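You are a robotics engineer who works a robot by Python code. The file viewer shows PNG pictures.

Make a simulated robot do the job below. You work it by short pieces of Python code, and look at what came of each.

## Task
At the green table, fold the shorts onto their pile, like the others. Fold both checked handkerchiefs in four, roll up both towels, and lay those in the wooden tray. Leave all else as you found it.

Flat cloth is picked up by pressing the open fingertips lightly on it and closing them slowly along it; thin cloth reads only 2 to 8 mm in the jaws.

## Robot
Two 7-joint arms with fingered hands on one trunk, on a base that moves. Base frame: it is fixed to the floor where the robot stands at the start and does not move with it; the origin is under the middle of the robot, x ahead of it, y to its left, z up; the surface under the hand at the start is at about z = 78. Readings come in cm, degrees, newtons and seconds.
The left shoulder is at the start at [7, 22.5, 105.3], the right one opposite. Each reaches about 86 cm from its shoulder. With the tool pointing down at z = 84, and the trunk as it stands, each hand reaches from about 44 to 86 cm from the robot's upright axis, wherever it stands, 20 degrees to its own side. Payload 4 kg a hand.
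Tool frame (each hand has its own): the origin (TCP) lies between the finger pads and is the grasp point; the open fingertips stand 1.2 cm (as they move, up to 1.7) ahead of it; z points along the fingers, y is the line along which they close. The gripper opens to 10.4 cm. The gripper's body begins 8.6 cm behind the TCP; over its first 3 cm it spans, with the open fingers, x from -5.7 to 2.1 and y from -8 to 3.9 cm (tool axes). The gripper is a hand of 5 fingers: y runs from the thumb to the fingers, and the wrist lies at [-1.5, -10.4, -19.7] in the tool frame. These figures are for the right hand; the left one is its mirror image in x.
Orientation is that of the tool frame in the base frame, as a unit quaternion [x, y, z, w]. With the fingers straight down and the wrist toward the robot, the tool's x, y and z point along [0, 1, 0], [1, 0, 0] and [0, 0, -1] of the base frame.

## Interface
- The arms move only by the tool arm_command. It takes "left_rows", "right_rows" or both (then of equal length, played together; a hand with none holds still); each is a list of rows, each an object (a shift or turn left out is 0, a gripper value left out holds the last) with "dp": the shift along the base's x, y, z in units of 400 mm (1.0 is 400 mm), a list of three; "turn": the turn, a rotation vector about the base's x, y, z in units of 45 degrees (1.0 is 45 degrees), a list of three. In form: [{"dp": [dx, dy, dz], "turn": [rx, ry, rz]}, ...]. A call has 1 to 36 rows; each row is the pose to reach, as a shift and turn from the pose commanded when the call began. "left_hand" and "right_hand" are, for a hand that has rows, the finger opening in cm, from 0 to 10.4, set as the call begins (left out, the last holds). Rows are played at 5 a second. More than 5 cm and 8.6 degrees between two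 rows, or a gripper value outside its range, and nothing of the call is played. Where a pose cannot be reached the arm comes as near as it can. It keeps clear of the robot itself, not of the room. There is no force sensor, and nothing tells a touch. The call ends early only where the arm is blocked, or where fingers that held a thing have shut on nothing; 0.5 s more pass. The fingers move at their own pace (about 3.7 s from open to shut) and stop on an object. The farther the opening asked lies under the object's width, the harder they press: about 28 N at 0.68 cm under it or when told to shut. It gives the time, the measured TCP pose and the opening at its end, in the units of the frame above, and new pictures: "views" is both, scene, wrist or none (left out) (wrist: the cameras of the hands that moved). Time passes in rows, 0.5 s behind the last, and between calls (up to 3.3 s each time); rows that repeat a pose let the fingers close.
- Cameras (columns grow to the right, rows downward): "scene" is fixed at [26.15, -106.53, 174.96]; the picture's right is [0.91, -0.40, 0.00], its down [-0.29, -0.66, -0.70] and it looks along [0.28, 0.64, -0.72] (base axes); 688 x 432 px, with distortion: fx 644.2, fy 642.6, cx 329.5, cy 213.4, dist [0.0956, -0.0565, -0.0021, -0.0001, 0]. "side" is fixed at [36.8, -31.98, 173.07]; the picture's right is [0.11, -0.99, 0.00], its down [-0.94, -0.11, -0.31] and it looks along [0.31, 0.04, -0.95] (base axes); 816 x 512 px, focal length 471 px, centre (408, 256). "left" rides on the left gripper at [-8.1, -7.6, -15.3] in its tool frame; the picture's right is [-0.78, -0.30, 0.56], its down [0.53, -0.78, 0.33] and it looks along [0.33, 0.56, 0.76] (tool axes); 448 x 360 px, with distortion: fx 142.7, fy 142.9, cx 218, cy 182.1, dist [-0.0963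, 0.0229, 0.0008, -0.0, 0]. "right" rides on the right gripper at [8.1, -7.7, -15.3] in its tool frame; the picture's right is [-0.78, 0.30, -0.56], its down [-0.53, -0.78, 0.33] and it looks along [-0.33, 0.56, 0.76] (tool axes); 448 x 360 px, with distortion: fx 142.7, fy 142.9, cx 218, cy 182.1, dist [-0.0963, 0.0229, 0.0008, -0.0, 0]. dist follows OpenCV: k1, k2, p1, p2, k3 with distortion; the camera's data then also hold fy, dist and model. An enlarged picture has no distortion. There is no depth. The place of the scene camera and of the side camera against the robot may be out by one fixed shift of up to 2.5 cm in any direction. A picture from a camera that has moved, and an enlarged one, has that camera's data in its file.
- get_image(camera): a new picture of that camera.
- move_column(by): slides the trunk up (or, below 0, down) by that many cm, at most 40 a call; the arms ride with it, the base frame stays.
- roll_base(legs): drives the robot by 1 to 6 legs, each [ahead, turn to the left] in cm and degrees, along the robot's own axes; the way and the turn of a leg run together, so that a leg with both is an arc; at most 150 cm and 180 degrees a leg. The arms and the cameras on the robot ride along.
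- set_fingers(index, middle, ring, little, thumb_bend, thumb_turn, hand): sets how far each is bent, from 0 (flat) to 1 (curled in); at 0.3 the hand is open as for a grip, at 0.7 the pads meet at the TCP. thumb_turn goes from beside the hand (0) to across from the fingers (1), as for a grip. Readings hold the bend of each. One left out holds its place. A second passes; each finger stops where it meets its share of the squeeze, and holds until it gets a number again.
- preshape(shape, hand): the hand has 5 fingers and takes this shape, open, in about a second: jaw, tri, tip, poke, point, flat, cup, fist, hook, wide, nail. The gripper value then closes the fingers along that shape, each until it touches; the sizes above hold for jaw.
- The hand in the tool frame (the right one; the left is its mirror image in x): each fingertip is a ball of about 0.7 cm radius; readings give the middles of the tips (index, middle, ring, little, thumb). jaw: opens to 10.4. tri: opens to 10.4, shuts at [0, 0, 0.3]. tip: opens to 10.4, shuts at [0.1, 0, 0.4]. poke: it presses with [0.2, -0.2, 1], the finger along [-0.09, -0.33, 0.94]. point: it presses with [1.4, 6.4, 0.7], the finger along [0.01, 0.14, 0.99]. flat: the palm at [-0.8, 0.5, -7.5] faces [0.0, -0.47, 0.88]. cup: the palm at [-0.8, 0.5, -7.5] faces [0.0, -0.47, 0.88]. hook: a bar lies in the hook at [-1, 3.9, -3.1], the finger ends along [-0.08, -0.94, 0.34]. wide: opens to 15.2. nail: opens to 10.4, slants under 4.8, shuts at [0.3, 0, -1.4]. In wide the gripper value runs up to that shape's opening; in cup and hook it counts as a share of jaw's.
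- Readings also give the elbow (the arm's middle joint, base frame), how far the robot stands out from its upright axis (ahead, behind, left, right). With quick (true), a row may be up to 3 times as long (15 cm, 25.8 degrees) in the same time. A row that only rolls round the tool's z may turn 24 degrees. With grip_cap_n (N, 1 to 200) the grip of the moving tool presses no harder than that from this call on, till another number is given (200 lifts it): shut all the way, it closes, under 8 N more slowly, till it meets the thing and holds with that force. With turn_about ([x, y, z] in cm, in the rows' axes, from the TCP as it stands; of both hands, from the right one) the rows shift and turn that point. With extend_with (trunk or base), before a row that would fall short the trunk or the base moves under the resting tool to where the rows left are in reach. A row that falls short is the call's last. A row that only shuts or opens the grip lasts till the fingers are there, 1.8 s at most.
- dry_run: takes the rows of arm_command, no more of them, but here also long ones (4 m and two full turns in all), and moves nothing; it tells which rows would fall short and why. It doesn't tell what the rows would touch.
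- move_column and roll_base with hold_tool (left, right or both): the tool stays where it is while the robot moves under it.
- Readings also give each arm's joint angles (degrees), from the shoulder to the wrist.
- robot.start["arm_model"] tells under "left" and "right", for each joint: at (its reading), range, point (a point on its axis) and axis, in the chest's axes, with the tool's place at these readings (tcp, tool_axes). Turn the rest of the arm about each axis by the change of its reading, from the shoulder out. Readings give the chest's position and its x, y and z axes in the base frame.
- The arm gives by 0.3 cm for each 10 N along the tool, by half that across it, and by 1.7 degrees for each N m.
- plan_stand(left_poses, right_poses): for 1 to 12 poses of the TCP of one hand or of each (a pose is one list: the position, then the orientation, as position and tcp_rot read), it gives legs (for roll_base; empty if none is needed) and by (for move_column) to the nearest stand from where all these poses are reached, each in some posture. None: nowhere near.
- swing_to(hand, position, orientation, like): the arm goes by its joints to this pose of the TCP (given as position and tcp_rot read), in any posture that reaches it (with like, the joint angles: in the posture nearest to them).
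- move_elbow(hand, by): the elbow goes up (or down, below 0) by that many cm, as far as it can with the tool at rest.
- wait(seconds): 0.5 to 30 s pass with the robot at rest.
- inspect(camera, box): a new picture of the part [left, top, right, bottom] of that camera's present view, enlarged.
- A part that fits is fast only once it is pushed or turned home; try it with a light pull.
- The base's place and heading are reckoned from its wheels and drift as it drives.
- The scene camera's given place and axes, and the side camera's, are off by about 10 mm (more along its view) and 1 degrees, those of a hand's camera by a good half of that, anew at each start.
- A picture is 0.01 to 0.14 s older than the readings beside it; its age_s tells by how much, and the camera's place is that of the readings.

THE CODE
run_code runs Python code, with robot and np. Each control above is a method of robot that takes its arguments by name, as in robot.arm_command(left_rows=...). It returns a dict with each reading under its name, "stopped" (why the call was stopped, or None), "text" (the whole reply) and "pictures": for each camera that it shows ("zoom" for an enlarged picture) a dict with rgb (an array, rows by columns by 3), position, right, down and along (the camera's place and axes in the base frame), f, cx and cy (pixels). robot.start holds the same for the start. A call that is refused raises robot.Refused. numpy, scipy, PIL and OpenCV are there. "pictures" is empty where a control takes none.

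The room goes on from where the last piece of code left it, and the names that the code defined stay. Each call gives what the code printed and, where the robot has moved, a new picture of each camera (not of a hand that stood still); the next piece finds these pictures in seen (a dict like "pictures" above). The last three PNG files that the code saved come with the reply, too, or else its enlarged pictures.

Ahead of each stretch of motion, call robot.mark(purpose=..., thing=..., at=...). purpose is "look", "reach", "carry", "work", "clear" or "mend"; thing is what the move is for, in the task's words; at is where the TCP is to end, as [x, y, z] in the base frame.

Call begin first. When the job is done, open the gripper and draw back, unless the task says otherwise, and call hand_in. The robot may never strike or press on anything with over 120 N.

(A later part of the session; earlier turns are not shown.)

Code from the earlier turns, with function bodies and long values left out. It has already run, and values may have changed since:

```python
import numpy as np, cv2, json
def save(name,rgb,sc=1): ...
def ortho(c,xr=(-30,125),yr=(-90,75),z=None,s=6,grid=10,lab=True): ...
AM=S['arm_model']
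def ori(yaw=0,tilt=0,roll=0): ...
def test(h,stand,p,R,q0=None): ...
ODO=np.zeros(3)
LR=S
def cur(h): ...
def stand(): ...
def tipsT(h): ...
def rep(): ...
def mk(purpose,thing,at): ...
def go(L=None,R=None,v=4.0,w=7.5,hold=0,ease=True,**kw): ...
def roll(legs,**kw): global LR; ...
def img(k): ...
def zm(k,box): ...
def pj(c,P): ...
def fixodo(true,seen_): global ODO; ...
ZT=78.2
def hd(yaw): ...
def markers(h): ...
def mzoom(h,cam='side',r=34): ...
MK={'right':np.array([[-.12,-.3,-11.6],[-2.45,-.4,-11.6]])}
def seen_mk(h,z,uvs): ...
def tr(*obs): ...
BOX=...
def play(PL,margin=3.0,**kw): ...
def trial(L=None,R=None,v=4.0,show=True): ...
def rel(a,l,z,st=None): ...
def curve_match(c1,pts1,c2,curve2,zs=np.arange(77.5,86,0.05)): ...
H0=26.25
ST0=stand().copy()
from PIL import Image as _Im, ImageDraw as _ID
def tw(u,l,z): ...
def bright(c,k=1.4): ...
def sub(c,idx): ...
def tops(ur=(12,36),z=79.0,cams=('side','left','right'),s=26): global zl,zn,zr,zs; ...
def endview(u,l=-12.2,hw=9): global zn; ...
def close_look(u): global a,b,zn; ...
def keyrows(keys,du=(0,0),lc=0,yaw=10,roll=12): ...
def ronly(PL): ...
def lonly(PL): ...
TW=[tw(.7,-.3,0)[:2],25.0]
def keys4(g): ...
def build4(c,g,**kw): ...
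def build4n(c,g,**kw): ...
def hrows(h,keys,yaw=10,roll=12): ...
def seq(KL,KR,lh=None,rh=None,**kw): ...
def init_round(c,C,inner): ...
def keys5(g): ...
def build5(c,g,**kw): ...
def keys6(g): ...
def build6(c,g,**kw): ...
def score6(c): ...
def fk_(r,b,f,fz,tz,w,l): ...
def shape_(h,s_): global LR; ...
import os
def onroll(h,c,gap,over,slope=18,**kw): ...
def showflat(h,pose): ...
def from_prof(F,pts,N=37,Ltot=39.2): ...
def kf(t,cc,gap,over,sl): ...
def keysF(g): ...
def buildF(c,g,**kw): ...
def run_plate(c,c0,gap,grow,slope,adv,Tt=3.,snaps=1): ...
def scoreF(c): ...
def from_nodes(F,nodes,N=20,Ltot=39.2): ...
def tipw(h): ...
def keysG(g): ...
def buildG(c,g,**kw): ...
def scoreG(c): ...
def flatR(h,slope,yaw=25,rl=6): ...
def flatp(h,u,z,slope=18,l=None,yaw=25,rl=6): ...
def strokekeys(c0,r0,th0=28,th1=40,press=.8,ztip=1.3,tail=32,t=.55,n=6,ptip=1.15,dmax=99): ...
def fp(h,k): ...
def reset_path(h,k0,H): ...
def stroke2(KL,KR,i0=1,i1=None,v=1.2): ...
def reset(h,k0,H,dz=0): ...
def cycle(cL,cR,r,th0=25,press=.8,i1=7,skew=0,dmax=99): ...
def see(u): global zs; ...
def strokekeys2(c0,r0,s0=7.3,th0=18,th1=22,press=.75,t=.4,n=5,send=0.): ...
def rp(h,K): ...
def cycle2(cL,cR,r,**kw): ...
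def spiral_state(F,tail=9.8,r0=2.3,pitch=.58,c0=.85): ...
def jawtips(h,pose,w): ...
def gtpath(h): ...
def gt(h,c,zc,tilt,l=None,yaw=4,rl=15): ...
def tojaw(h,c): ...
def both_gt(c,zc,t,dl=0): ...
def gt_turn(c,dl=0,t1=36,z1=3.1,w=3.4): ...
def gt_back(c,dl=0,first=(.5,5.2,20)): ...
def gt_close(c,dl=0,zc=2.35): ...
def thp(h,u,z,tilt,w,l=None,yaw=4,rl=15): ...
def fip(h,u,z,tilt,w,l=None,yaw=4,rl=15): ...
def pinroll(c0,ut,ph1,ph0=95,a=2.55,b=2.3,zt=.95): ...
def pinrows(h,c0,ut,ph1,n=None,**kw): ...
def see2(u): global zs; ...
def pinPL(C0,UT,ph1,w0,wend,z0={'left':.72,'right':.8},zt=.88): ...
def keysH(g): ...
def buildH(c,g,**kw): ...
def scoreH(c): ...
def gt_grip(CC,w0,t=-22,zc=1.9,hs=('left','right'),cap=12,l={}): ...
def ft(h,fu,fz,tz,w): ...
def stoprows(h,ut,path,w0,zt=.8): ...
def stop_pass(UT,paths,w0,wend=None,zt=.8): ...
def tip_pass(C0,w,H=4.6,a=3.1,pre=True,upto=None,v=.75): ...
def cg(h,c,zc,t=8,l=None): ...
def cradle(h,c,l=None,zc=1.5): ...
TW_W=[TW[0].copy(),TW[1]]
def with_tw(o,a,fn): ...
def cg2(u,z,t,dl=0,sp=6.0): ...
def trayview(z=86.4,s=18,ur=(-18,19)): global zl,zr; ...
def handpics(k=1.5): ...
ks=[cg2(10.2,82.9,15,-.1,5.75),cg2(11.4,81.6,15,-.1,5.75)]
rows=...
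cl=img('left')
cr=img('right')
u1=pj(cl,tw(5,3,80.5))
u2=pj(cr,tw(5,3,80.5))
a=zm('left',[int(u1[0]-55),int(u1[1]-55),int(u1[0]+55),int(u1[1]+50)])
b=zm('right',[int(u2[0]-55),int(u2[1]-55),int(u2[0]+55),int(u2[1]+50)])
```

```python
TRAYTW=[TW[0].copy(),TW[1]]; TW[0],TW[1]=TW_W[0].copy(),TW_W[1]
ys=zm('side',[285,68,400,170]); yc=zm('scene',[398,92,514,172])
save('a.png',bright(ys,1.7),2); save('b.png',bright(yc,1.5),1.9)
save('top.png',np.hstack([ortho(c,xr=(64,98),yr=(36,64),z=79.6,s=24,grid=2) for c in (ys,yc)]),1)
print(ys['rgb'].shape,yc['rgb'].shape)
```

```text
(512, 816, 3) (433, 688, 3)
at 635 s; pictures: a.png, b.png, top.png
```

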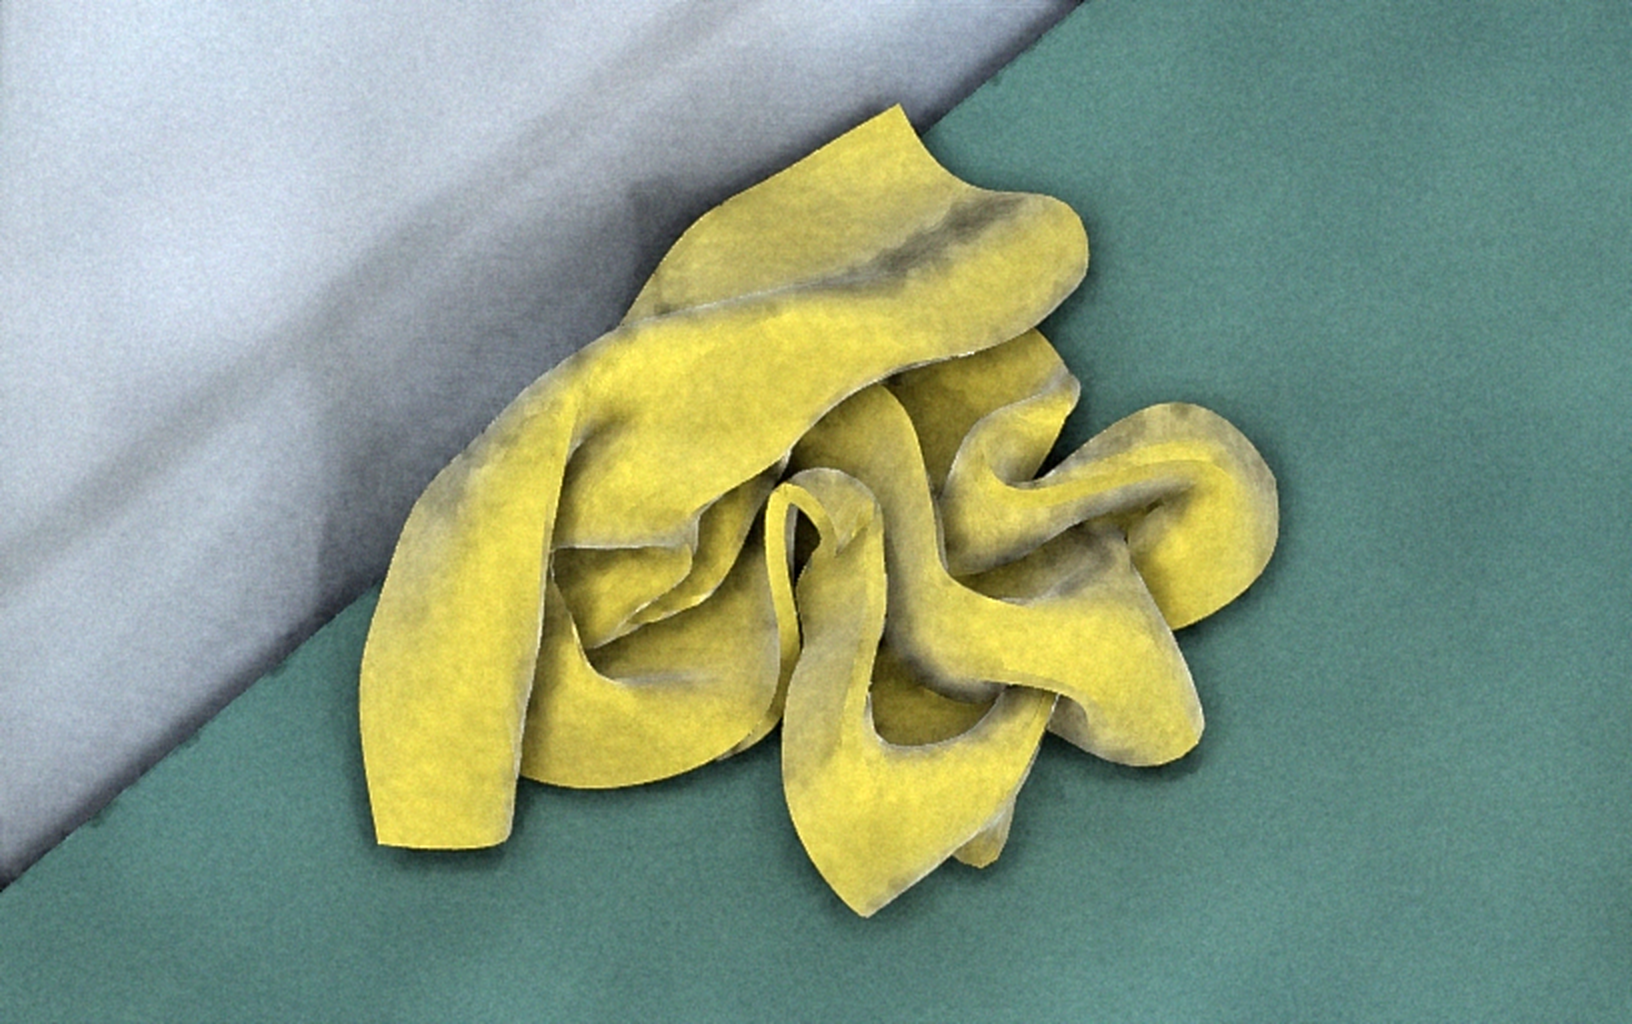

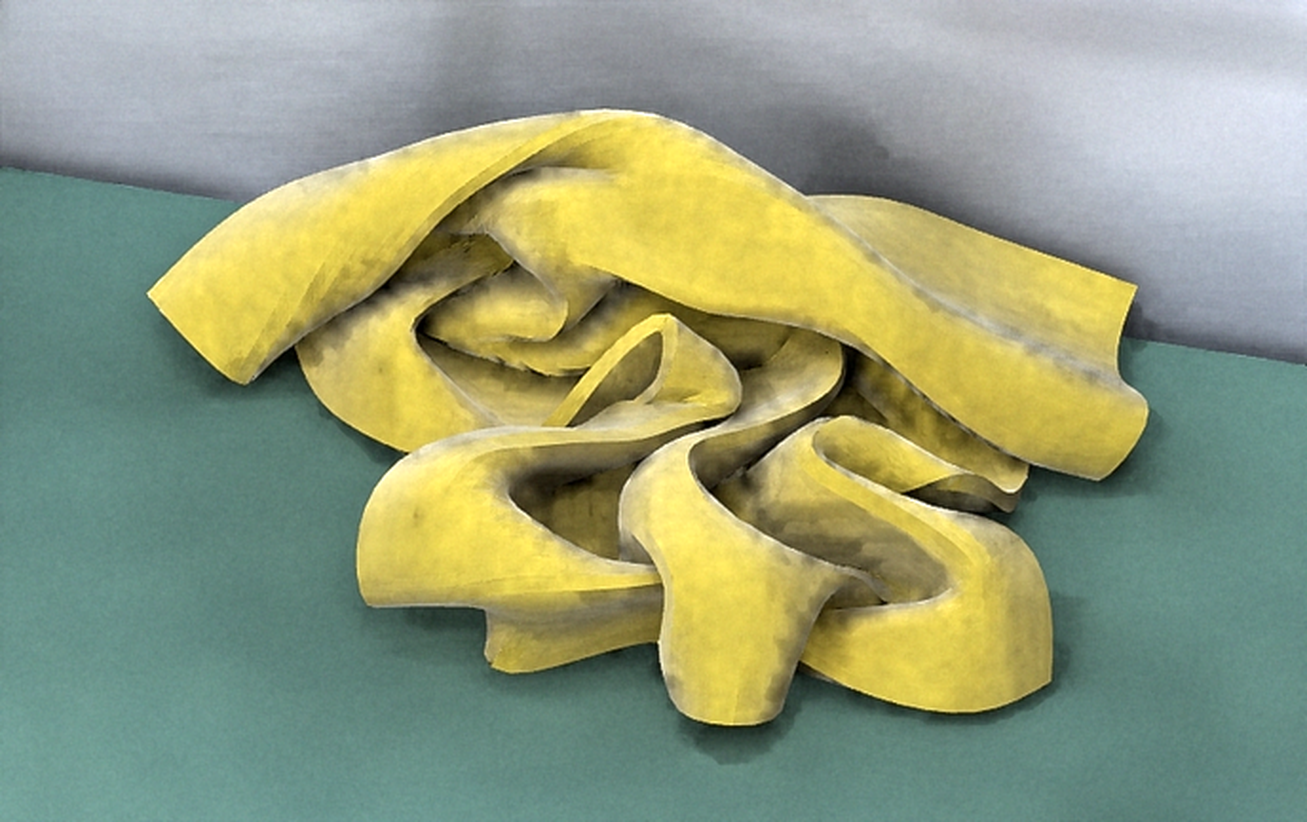

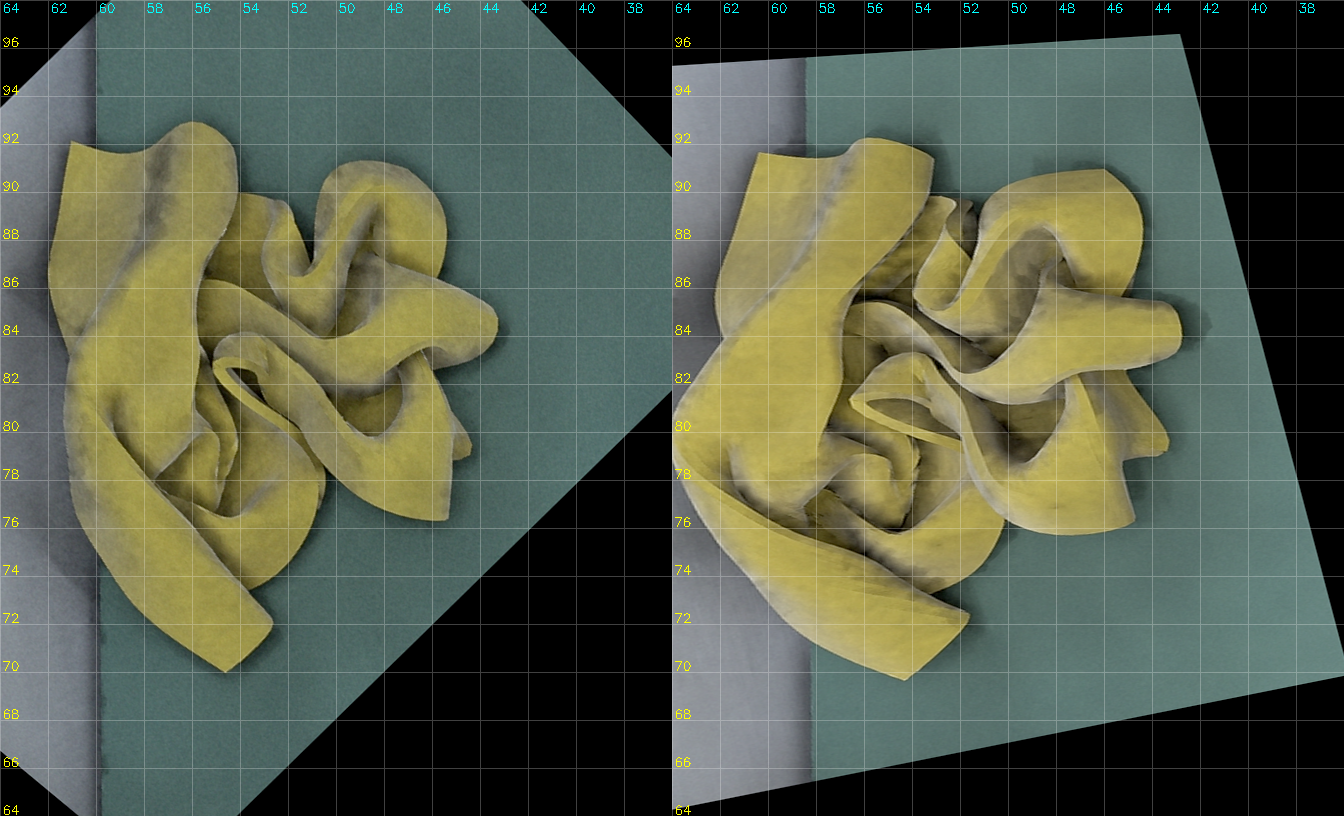

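```python
rep()
sc=img('scene'); sd=img('side')
save('scene.png',bright(sc,1.2),1.6); save('side.png',bright(sd,1.2),1.4)
print(BOX); print(ODO, ST0, H0, TW)
```

```text
left [-15.06  51.2   91.38] ytr [ 80.7  15.5 -14.4] err [-0.06  0.01  0.06] w 7.42 q [  79.   48. -101.   78.  109.  -18.   -8.] elb [-27.   8. 118.]
right [-3.31 51.79 91.33] ytr [105.2  15.3  14.3] err [0.02 0.03 0.01] w 7.81 q [ 71.   8. -94.  82.  18. -69. 103.] elb [ 37.  40. 112.]
stand [ 26.15  -4.64 109.95 122.56] t 635.4 stopped: None
{'tray': ((-22, 27.5, 78), (7, 60, 86.5)), 'pile': ((10, 26, 78), (43, 56, 84.3)), 'side': ((-32, 26.3, 70), (44, 60, 78.2)), 'green': ((44.5, -120, 74), (115, 60.5, 78.2)), 'wallL': ((-200, 60.5, 0), (200, 100, 300)), 'wallB': ((115, -200, 0), (200, 100, 300))}
[-0.37  0.62  0.55] [ 26.2   -4.69  26.25 110.66] 26.25 [array([68.36, 15.79]), 25.0]
at 635 s; pictures: scene.png, side.png
```

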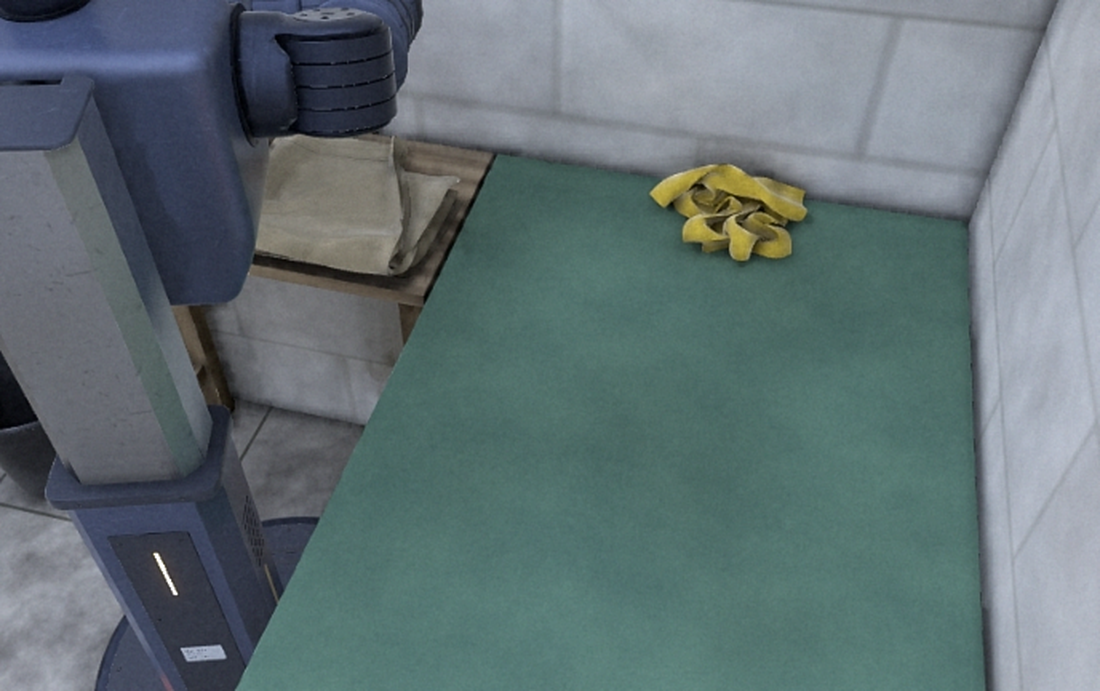

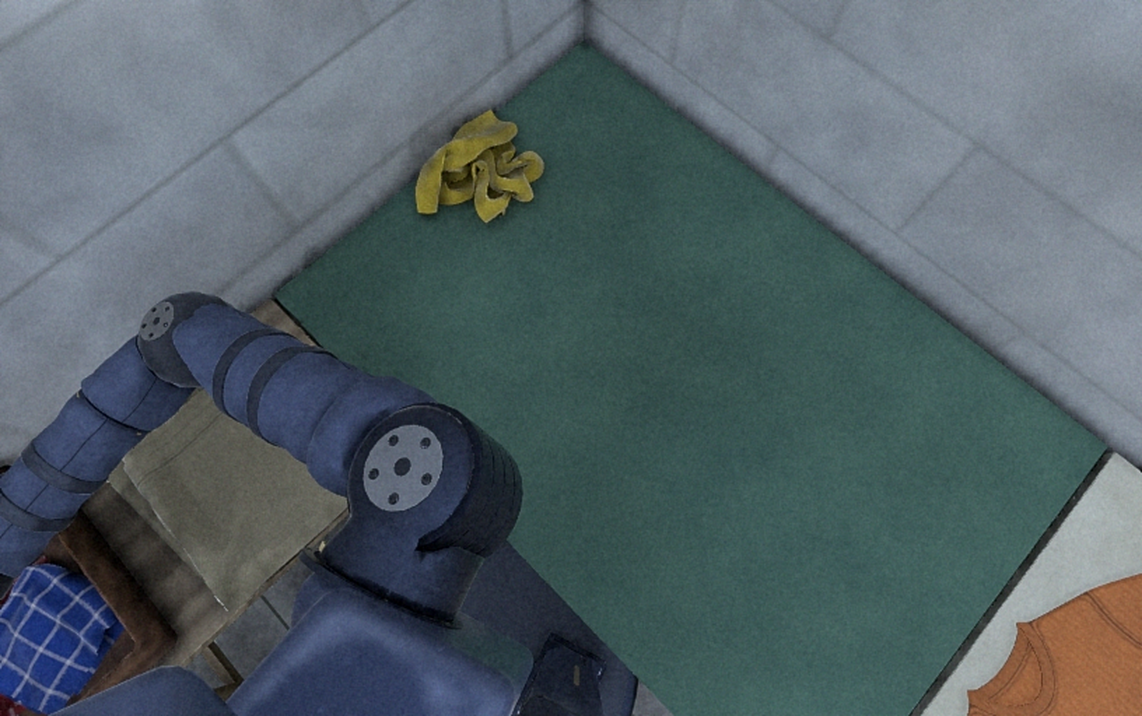

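```python
ys=zm('side',[283,66,403,166]); yc=zm('scene',[398,95,513,170])
print(ys['rgb'].shape,yc['rgb'].shape)
save('ys.png',bright(ys,1.5),1.5); save('yc.png',bright(yc,1.35),1.7)
```

```text
(512, 816, 3) (433, 688, 3)
at 635 s; pictures: ys.png, yc.png
```

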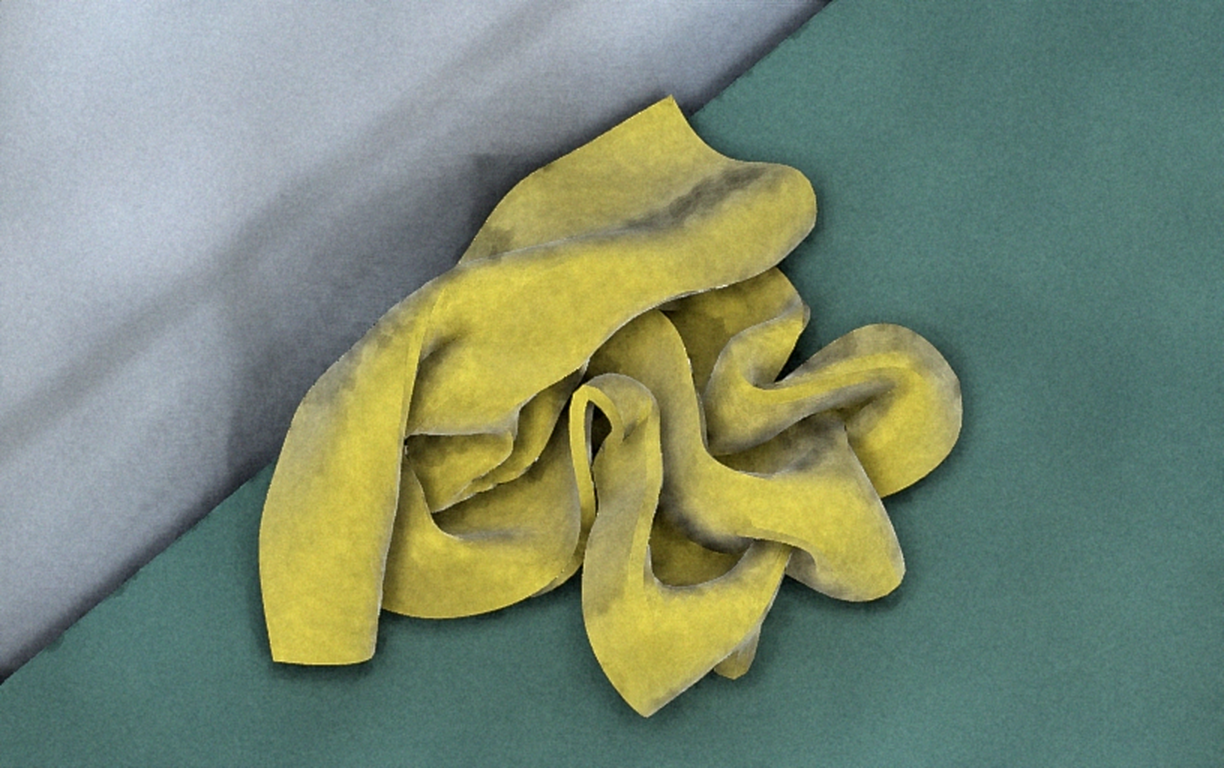

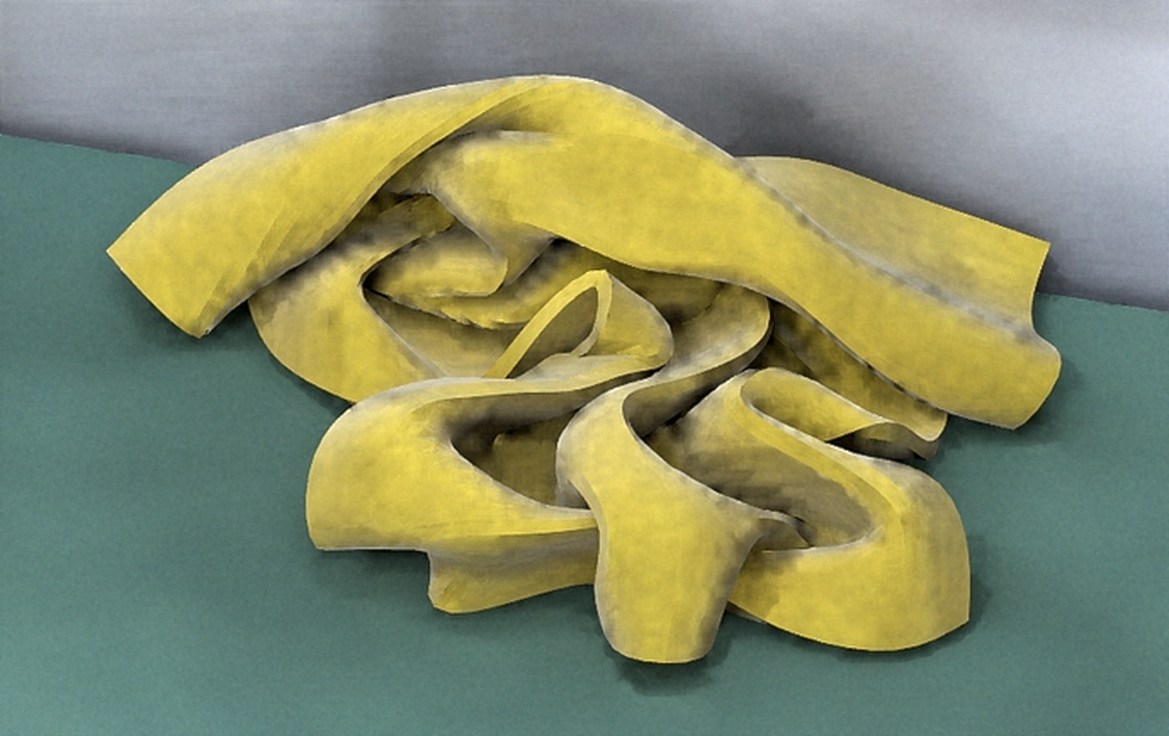

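```python
Y1=tr((ys,np.array([272,660])/1.5),(yc,np.array([107,252])/1.7))
Yf=tr((ys,np.array([372,657])/1.5),(yc,np.array([200,336])/1.7))
Y2=tr((ys,np.array([672,96])/1.5),(yc,np.array([1050,243])/1.7))
e=curve_match(ys,np.array([(262,590),(260,530),(275,470),(300,400),(350,345),(420,292)])/1.5,yc,np.array([(107,252),(170,190),(230,148),(330,115),(420,88),(530,75),(600,85),(735,157)])/1.7)
e2=curve_match(ys,np.array([(462,262),(490,215),(520,180),(600,135)])/1.5,yc,np.array([(735,157),(800,158),(900,190),(1050,243)])/1.7)
P=np.array([Y1]+e+e2+[Y2]); print(np.linalg.norm(np.diff(P,axis=0),axis=1).round(1),np.linalg.norm(np.diff(P,axis=0),axis=1).sum())
print(AM['right']['range'],AM['left']['range'])
for H in (45,55,65,75,85):
  for cz in (110.7,122.6):
    for yaw,tilt,rl in ((35,45,0),(25,45,0),(15,45,20),(25,35,10)):
        R=ori(yaw,tilt,rl); q,err,el,wr=test('right',np.array([26.15,-4.64,H,cz]),np.array([72,55,81.]),R,np.array(LR['right_joint angles'],float))
        cam=np.array([72,55,81.])+R@np.array([8.1,-7.7,-15.3])
        print(H,cz,yaw,tilt,rl,'err',err,q.round(),'el',el.round(),'wr',wr.round(),'cam',cam.round())
```

```text
[69.83 54.54 79.53] [0.19 0.19]
[72.35 53.25 78.41] [0.1 0.1]
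[91.86 60.73 79.6 ] [0.27 0.27]
[174.67 393.33] [71.07 55.97 80.65] 0.3
[173.33 353.33] [72.27 57.3  81.05] 0.6
[183.33 313.33] [73.87 58.37 81.3 ] 0.2
[200.   266.67] [75.84 59.33 81.8 ] 0.0
[233.33 230.  ] [77.83 59.06 82.75] 0.7
[280.   194.67] [80.18 58.35 83.65] 0.2
[308.   174.67] [83.4  61.15 79.45] 18.7
[326.67 143.33] [84.89 61.34 80.15] 0.4
[346.67 120.  ] [86.76 62.2  79.35] 0.3
[400.  90.] [89.91 62.04 78.8 ] 0.3
[2.2 1.8 1.9 2.2 2.2 2.6 6.  1.7 2.2 3.2 2.5] 28.598626999461732
[[-66.0, 170.0], [-23.0, 147.0], [-147.0, 147.0], [2.0, 144.0], [-164.0, 164.0], [-115.0, 115.0], [-172.0, 172.0]] [[-66.0, 170.0], [-23.0, 147.0], [-147.0, 147.0], [2.0, 144.0], [-164.0, 164.0], [-115.0, 115.0], [-172.0, 172.0]]
45 110.7 35 45 0 err 0.06 [  70.  -17. -108.   36.   -3.  -65.  111.] el [59. 13. 99.] wr [55. 41. 88.] cam [54. 52. 86.]
45 110.7 25 45 0 err 1.36 [ 65. -21. -94.  29. -14. -69. 106.] el [57. 13. 98.] wr [54. 43. 88.] cam [54. 55. 86.]
45 110.7 15 45 20 err 2.38 [ 64. -21. -92.  30. -15. -74. 127.] el [56. 13. 97.] wr [54. 43. 88.] cam [55. 56. 89.]
45 110.7 25 35 10 err 0.09 [  70.  -21. -101.   29.    6.  -65.  112.] el [ 57.  14. 100.] wr [55. 44. 91.] cam [56. 55. 90.]
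45 122.6 35 45 0 err 2.89 [ 55. -21. -97.  17. -28. -49. 121.] el [ 55.  11. 105.] wr [57. 38. 90.] cam [54. 52. 86.]
45 122.6 25 45 0 err 4.59 [ 55. -21. -93.  20. -25. -56. 117.] el [ 55.  11. 105.] wr [56. 39. 91.] cam [54. 55. 86.]
45 122.6 15 45 20 err 5.57 [ 54. -21. -92.  20. -23. -60. 137.] el [ 55.  11. 105.] wr [55. 39. 90.] cam [55. 56. 89.]
45 122.6 25 35 10 err 3.15 [ 57. -21. -94.  19. -14. -51. 121.] el [ 55.  12. 106.] wr [57. 40. 92.] cam [56. 55. 90.]
55 110.7 35 45 0 err 0.02 [  72.    0. -106.   55.   -4.  -77.  112.] el [ 65.  15. 100.] wr [55. 42. 88.] cam [54. 52. 86.]
55 110.7 25 45 0 err 0.04 [  71.   -8. -105.   42.    1.  -81.  112.] el [ 61.  17. 100.] wr [53. 45. 88.] cam [54. 55. 86.]
55 110.7 15 45 20 err 0.07 [  68.  -13. -103.   32.   -0.  -84.  131.] el [57. 18. 98.] wr [52. 46. 87.] cam [55. 56. 89.]
55 110.7 25 35 10 err 0.02 [ 72.  -1. -98.  52.   5. -78. 115.] el [ 64.  15. 100.] wr [55. 44. 91.] cam [56. 55. 90.]
55 122.6 35 45 0 err 0.24 [  57.  -15. -115.   17.   -8.  -59.  125.] el [ 55.  15. 105.] wr [55. 41. 88.] cam [54. 52. 86.]
55 122.6 25 45 0 err 1.76 [  57.  -21. -113.    9.   -3.  -60.  122.] el [ 52.  16. 105.] wr [54. 42. 89.] cam [54. 55. 86.]
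55 122.6 15 45 20 err 2.77 [  56.  -21. -109.    9.   -3.  -64.  142.] el [ 52.  16. 105.] wr [54. 42. 89.] cam [55. 56. 89.]
55 122.6 25 35 10 err 0.28 [  59.  -17. -106.   15.    2.  -58.  125.] el [ 54.  16. 106.] wr [56. 43. 91.] cam [56. 55. 90.]
65 110.7 35 45 0 err 0.01 [  72.   16. -104.   70.   -4.  -85.  113.] el [ 69.  17. 100.] wr [55. 42. 88.] cam [54. 52. 86.]
65 110.7 25 45 0 err 0.02 [  72.    9. -104.   60.    1.  -91.  113.] el [ 66.  19. 100.] wr [53. 45. 88.] cam [54. 55. 86.]
65 110.7 15 45 20 err 0.03 [ 68.   6. -99.  54.  -1. -96. 132.] el [64. 19. 98.] wr [52. 46. 87.] cam [55. 56. 89.]
65 110.7 25 35 10 err 0.01 [ 72.  15. -97.  67.   5. -87. 117.] el [ 68.  17. 100.] wr [55. 44. 91.] cam [56. 55. 90.]
65 122.6 35 45 0 err 0.04 [  61.    5. -110.   44.   -8.  -74.  125.] el [ 63.  18. 106.] wr [55. 42. 88.] cam [54. 52. 86.]
65 122.6 25 45 0 err 0.09 [  59.   -4. -109.   28.   -2.  -76.  124.] el [ 57.  19. 105.] wr [53. 45. 88.] cam [54. 55. 86.]
65 122.6 15 45 20 err 0.46 [  56.  -12. -108.   12.    0.  -74.  144.] el [ 53.  20. 104.] wr [53. 45. 87.] cam [55. 56. 89.]
65 122.6 25 35 10 err 0.03 [  62.    5. -102.   44.    0.  -74.  127.] el [ 63.  18. 106.] wr [55. 44. 91.] cam [56. 55. 90.]
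75 110.7 35 45 0 err 0.02 [  71.   31. -103.   81.   -4.  -91.  115.] el [ 72.  19. 101.] wr [55. 42. 88.] cam [54. 52. 86.]
75 110.7 25 45 0 err 0.01 [  71.   25. -102.   73.    1.  -98.  116.] el [ 69.  21. 100.] wr [53. 45. 88.] cam [54. 55. 86.]
75 110.7 15 45 20 err 0.02 [  67.   22.  -96.   68.   -1. -103.  134.] el [67. 21. 98.] wr [52. 46. 87.] cam [55. 56. 89.]
75 110.7 25 35 10 err 0.01 [ 71.  31. -95.  80.   5. -93. 120.] el [ 71.  19. 101.] wr [55. 44. 91.] cam [56. 55. 90.]
75 122.6 35 45 0 err 0.02 [  61.   21. -108.   60.   -8.  -83.  127.] el [ 67.  20. 107.] wr [55. 42. 88.] cam [54. 52. 86.]
75 122.6 25 45 0 err 0.03 [  60.   14. -106.   50.   -2.  -87.  126.] el [ 63.  22. 106.] wr [53. 45. 88.] cam [54. 55. 86.]
75 122.6 15 45 20 err 0.04 [  57.   10. -101.   41.   -2.  -90.  145.] el [ 60.  22. 105.] wr [52. 46. 87.] cam [55. 56. 89.]
75 122.6 25 35 10 err 0.02 [  61.   22. -100.   60.    1.  -82.  130.] el [ 67.  20. 107.] wr [55. 44. 91.] cam [56. 55. 90.]
85 110.7 35 45 0 err 0.02 [  69.   46. -102.   91.   -5.  -95.  118.] el [ 74.  21. 102.] wr [55. 42. 88.] cam [54. 52. 86.]
85 110.7 25 45 0 err 0.02 [  70.   40. -101.   84.    1. -103.  118.] el [ 71.  23. 101.] wr [53. 45. 88.] cam [54. 55. 86.]
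85 110.7 15 45 20 err 0.02 [  65.   38.  -94.   80.   -1. -109.  137.] el [70. 23. 99.] wr [52. 46. 87.] cam [55. 56. 89.]
85 110.7 25 35 10 err 0.02 [ 69.  46. -94.  90.   6. -97. 124.] el [ 73.  21. 102.] wr [55. 44. 91.] cam [56. 55. 90.]
85 122.6 35 45 0 err 0.02 [  59.   36. -106.   71.   -7.  -89.  130.] el [ 69.  22. 108.] wr [55. 42. 88.] cam [54. 52. 86.]
85 122.6 25 45 0 err 0.02 [  59.   30. -104.   63.   -1.  -94.  129.] el [ 66.  24. 107.] wr [53. 45. 88.] cam [54. 55. 86.]
85 122.6 15 45 20 err 0.02 [ 55.  27. -98.  57.  -1. -98. 148.] el [ 64.  24. 105.] wr [52. 46. 87.] cam [55. 56. 89.]
85 122.6 25 35 10 err 0.02 [ 59.  37. -98.  72.   2. -88. 134.] el [ 69.  22. 108.] wr [55. 44. 91.] cam [56. 55. 90.]
at 635 s; pictures: none, as the robot has not moved
```

```python
st=stand()
Lw=[(cur('left')[0]+[1,-2.5,6],cur('left')[1]),(rel(42,22,103),ori(st[2]-12,20,-5))]
Rw=[(cur('right')[0]+[1.5,-2,6],cur('right')[1]),(rel(48,-13,101),ori(st[2]-25,25,5))]
print(Lw[1][0],Rw[1][0])
trial(Lw,Rw,v=[2.5,4])
```

```text
[ -8.86  27.34 103.  ] [ 21.99  44.92 101.  ]
12 rows: left hand would fall short: row 11, 12 (row 11: joint 4 at its end (1 is at the shoulder); short by 0.7 cm and 0.0 degrees; the last pose is in reach with the trunk moved by 10.0 cm; with extend_with the robot looks for a place fr
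    left [  94.   86. -108.  144.   24.  -52.   78.] [-30. -13. 122.] (np.float64(16.3), 'wrist/tray', 0)
    right [  78.   32.  -97.  133.   18. -115.  116.] [ 50.  42. 116.] (np.float64(12.0), 'elbow/wallL', 9)
at 635 s; pictures: scene, side
```

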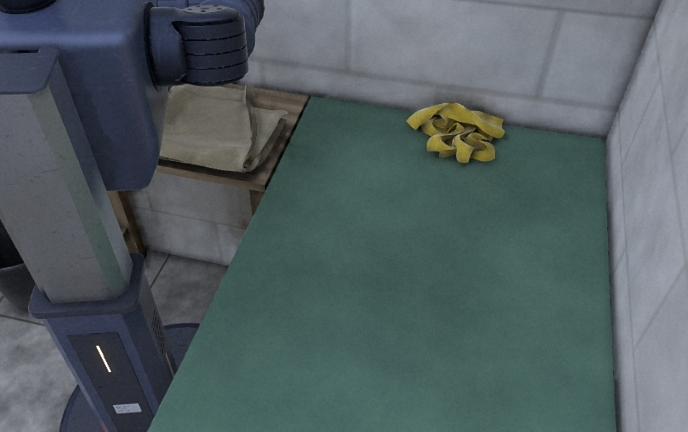

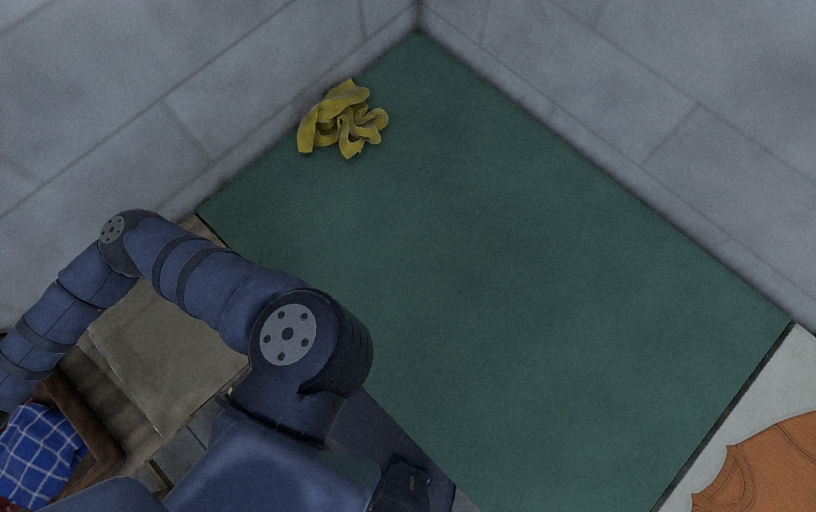

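```python
st=stand()
Lw=[(cur('left')[0]+[.5,-2,5],cur('left')[1]),(rel(49,21,99.5),ori(st[2]-14,18,-8))]
Rw=[(cur('right')[0]+[1.5,-1.5,5],cur('right')[1]),(rel(53,-8,98.5),ori(st[2]-10,20,8))]
print(Lw[1][0],Rw[1][0])
if trial(Lw,Rw,v=[2.5,4]):
    mk('clear','white towel',Rw[-1][0])
    go(Lw,Rw,v=[2.5,4],lh=5,rh=5)
    mk('reach','yellow towel',[64,50,90])
    roll([(0,-37)])
    rep()
```

```text
[-10.31  34.26  99.5 ] [15.59 47.91 98.5 ]
9 rows: every row is in reach
    left [  89.   74. -106.  133.   25.  -43.   79.] [-30.  -6. 122.] (np.float64(16.4), 'wrist/tray', 0)
    right [ 77.  34. -95. 124.  17. -92. 106.] [ 52.  41. 116.] (np.float64(12.1), 'elbow/wallL', 6)
left [21.39 48.41 99.49] ytr [57.9 18.1 -8.1] err [0. 0. 0.] w 4.93 q [  85.   74. -102.  134.   26.  -44.   78.] elb [-20.  29. 121.]
right [50.13 43.25 98.48] ytr [61.9 19.9  7.9] err [0. 0. 0.] w 4.97 q [ 76.  34. -95. 124.  17. -92. 106.] elb [ 74.  16. 116.]
stand [ 26.12  -4.65  71.85 122.63] t 640.7 stopped: None
at 641 s; pictures: scene, right, left, side
```

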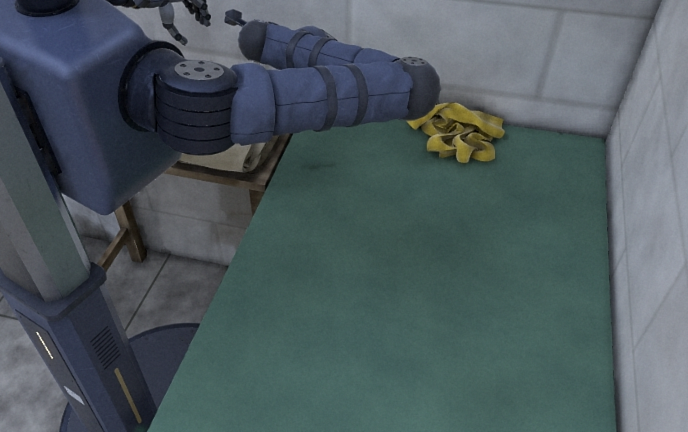

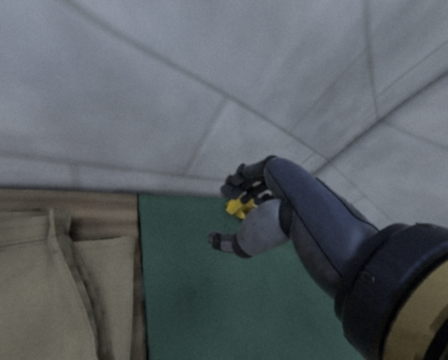

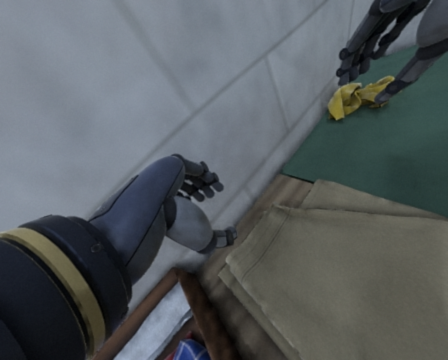

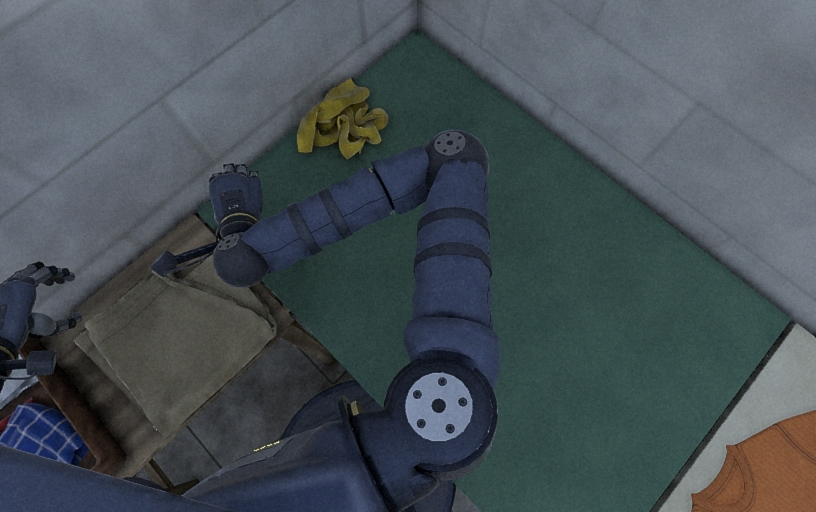

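```python
print(MK)
zR=mzoom('right'); 
im=_Im.fromarray(bright(zR,1.6)); D=_ID.Draw(im)
for u,v in pj(zR,markers('right')): D.ellipse([u-4,v-4,u+4,v+4],outline='red')
save('mR.png',np.array(im),1.5)
# table edges as the right hand camera sees them
cr=img('right'); cl=img('left')
save('o.png',np.hstack([ortho(c,xr=(30,85),yr=(25,68),z=ZT,s=12,grid=5) for c in (cr,cl,img('side'))]),1)
```

```text
{'right': array([[ -0.12,  -0.3 , -11.6 ],
       [ -2.45,  -0.4 , -11.6 ]]), 'left': array([[  0.12,  -0.3 , -11.6 ],
       [  2.45,  -0.4 , -11.6 ]])}
right told [[349. 270.]
 [470. 250.]]
at 641 s; pictures: mR.png, o.png
```

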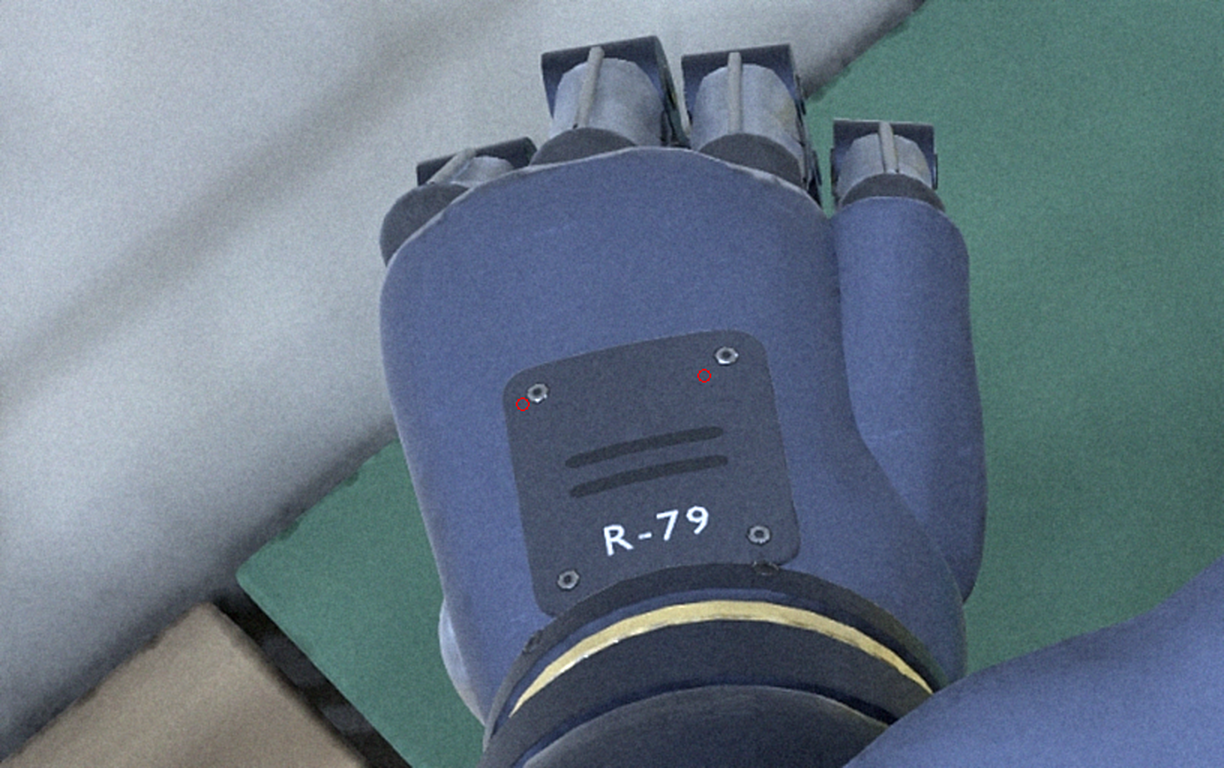

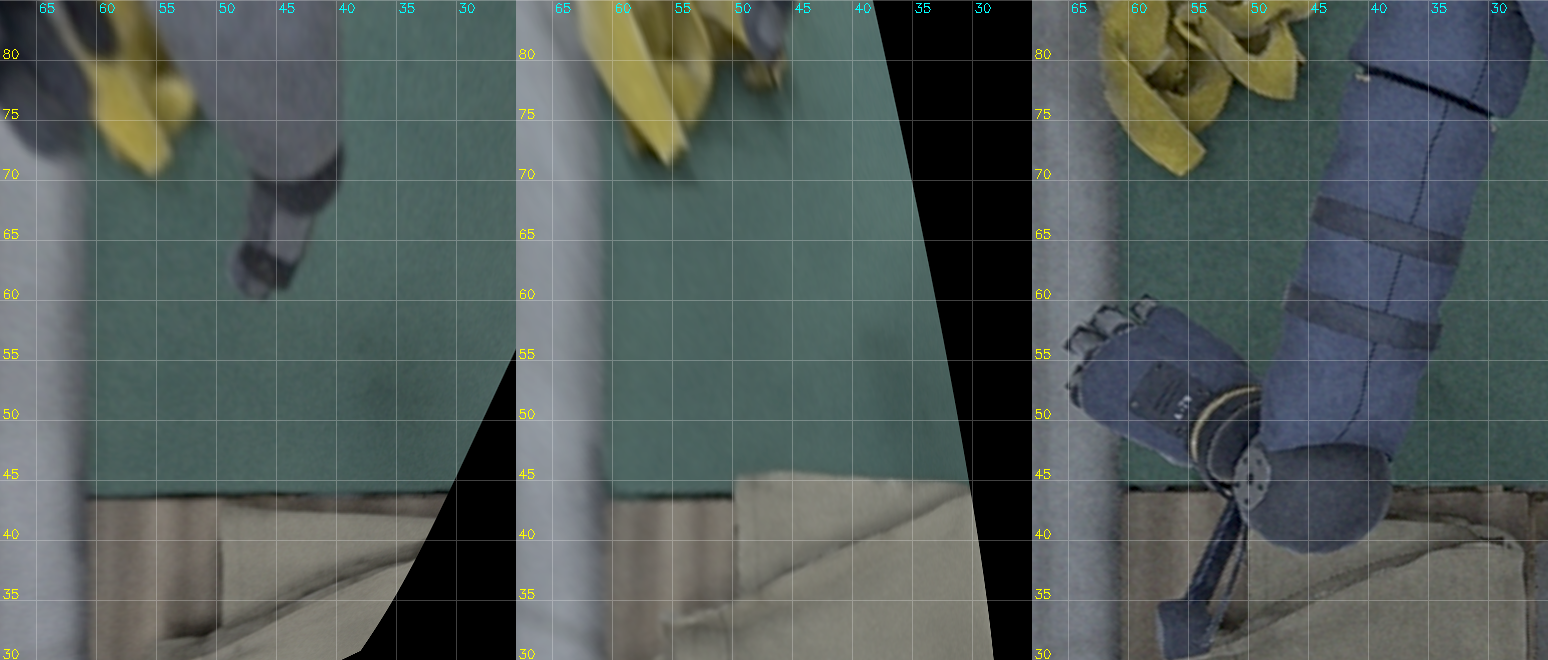

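```python
S_,M_=seen_mk('right',zR,np.array([(538,392),(727,355)])/1.5); print(S_,M_)
fixodo(S_,M_)
A_dir=47
gp=Y1+1.25*hd(-43)+1.9*hd(47); print(gp)
def ypose(th,w,yaw,tilt,rl=0):
    "right hand by its thumb tip"
    R=ori(yaw,tilt,rl); return (np.array(th,float)-R@np.array([0,-.8-w/2,.3]),R)
pre=ypose([66.2,52.3,80.6],4.5,27,42)
print(pre[0], pre[0]+pre[1]@np.array([8.1,-7.7,-15.3]))
trial(None,[([60,48.5,90],ori(40,35,3)),pre],v=[4,2.5])
```

```text
[[ 49.8   38.77 109.17]
 [ 51.93  37.63 108.82]] [[ 49.54  38.77 109.17]
 [ 51.53  37.6  108.82]]
ODO [-0.08  0.69  0.49] res [ 0.07  0.01 -0.08 -0.01]
[72.04 55.07 79.53]
[68.04 53.24 82.86] [50.14 53.21 89.08]
10 rows: every row is in reach
    right [  61.   14. -104.   61.   -2.  -93.  122.] [ 64.  20. 107.] (np.float64(4.4), 'wrist/pile', 9)
at 641 s; pictures: scene, side
```

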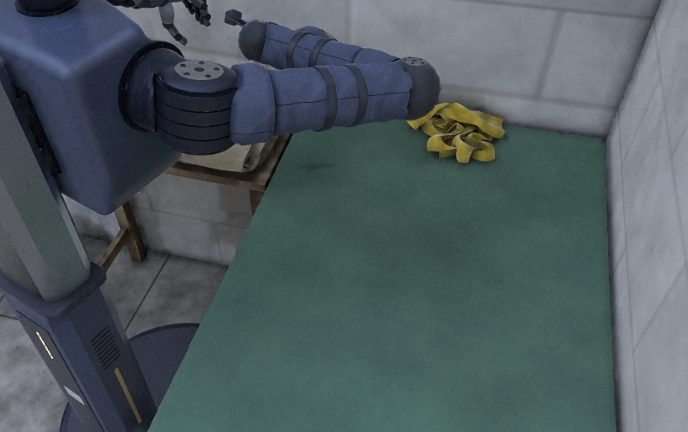

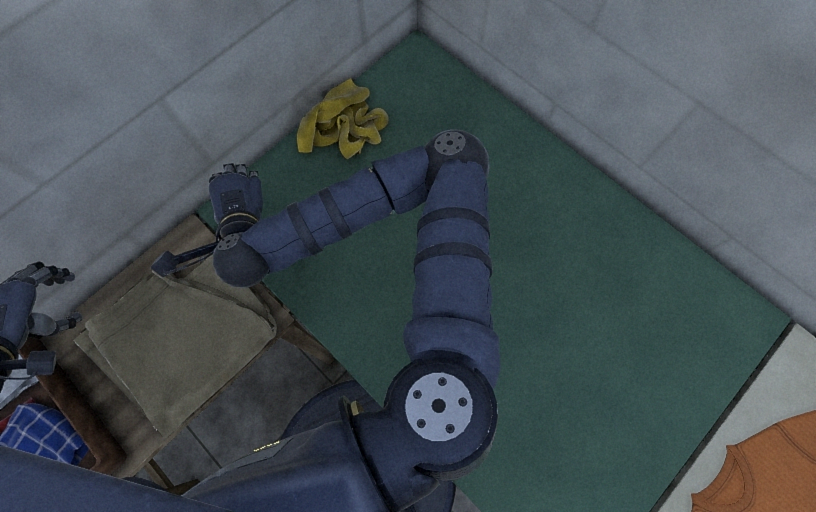

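```python
mk('reach','yellow towel',[72,55,81])
go(None,[([60,48.5,90],ori(40,35,3)),pre],v=[4,2.5],rh=4.5)
rep(); print(tipsT('right').round(2))
cr=img('right'); print(pj(cr,Y1),pj(cr,Yf))
u,v=pj(cr,Y1); zr=zm('right',[int(u-62),int(v-60),int(u+62),int(v+40)])
im=_Im.fromarray(bright(zr,1.4)); D=_ID.Draw(im)
for P in [Y1,Yf]+list(tipsT('right')):
    a_,b_=pj(zr,P); D.ellipse([a_-3,b_-3,a_+3,b_+3],outline='red')
save('a.png',np.array(im),2.4)
```

```text
left [21.74 48.45 99.5 ] ytr [57.9 18.1 -8.1] err [ 0.02 -0.01  0.01] w 4.93 q [  85.   75. -102.  134.   26.  -44.   78.] elb [-19.  29. 121.]
right [68.09 53.18 82.85] ytr [27.3 41.9  0. ] err [ 0.05 -0.05 -0.01] w 4.5 q [  61.   14. -102.   62.   -4.  -93.  121.] elb [ 65.  20. 106.]
stand [ 26.44  -4.62  71.89 122.54] t 643.2 stopped: None
[[70.02 54.83 84.54]
 [70.68 53.34 84.44]
 [71.29 51.77 84.9 ]
 [71.47 50.09 85.79]
 [66.24 52.22 80.56]]
[203.74 218.02] [210.65 223.3 ]
at 643 s; pictures: scene, right, side, a.png
```

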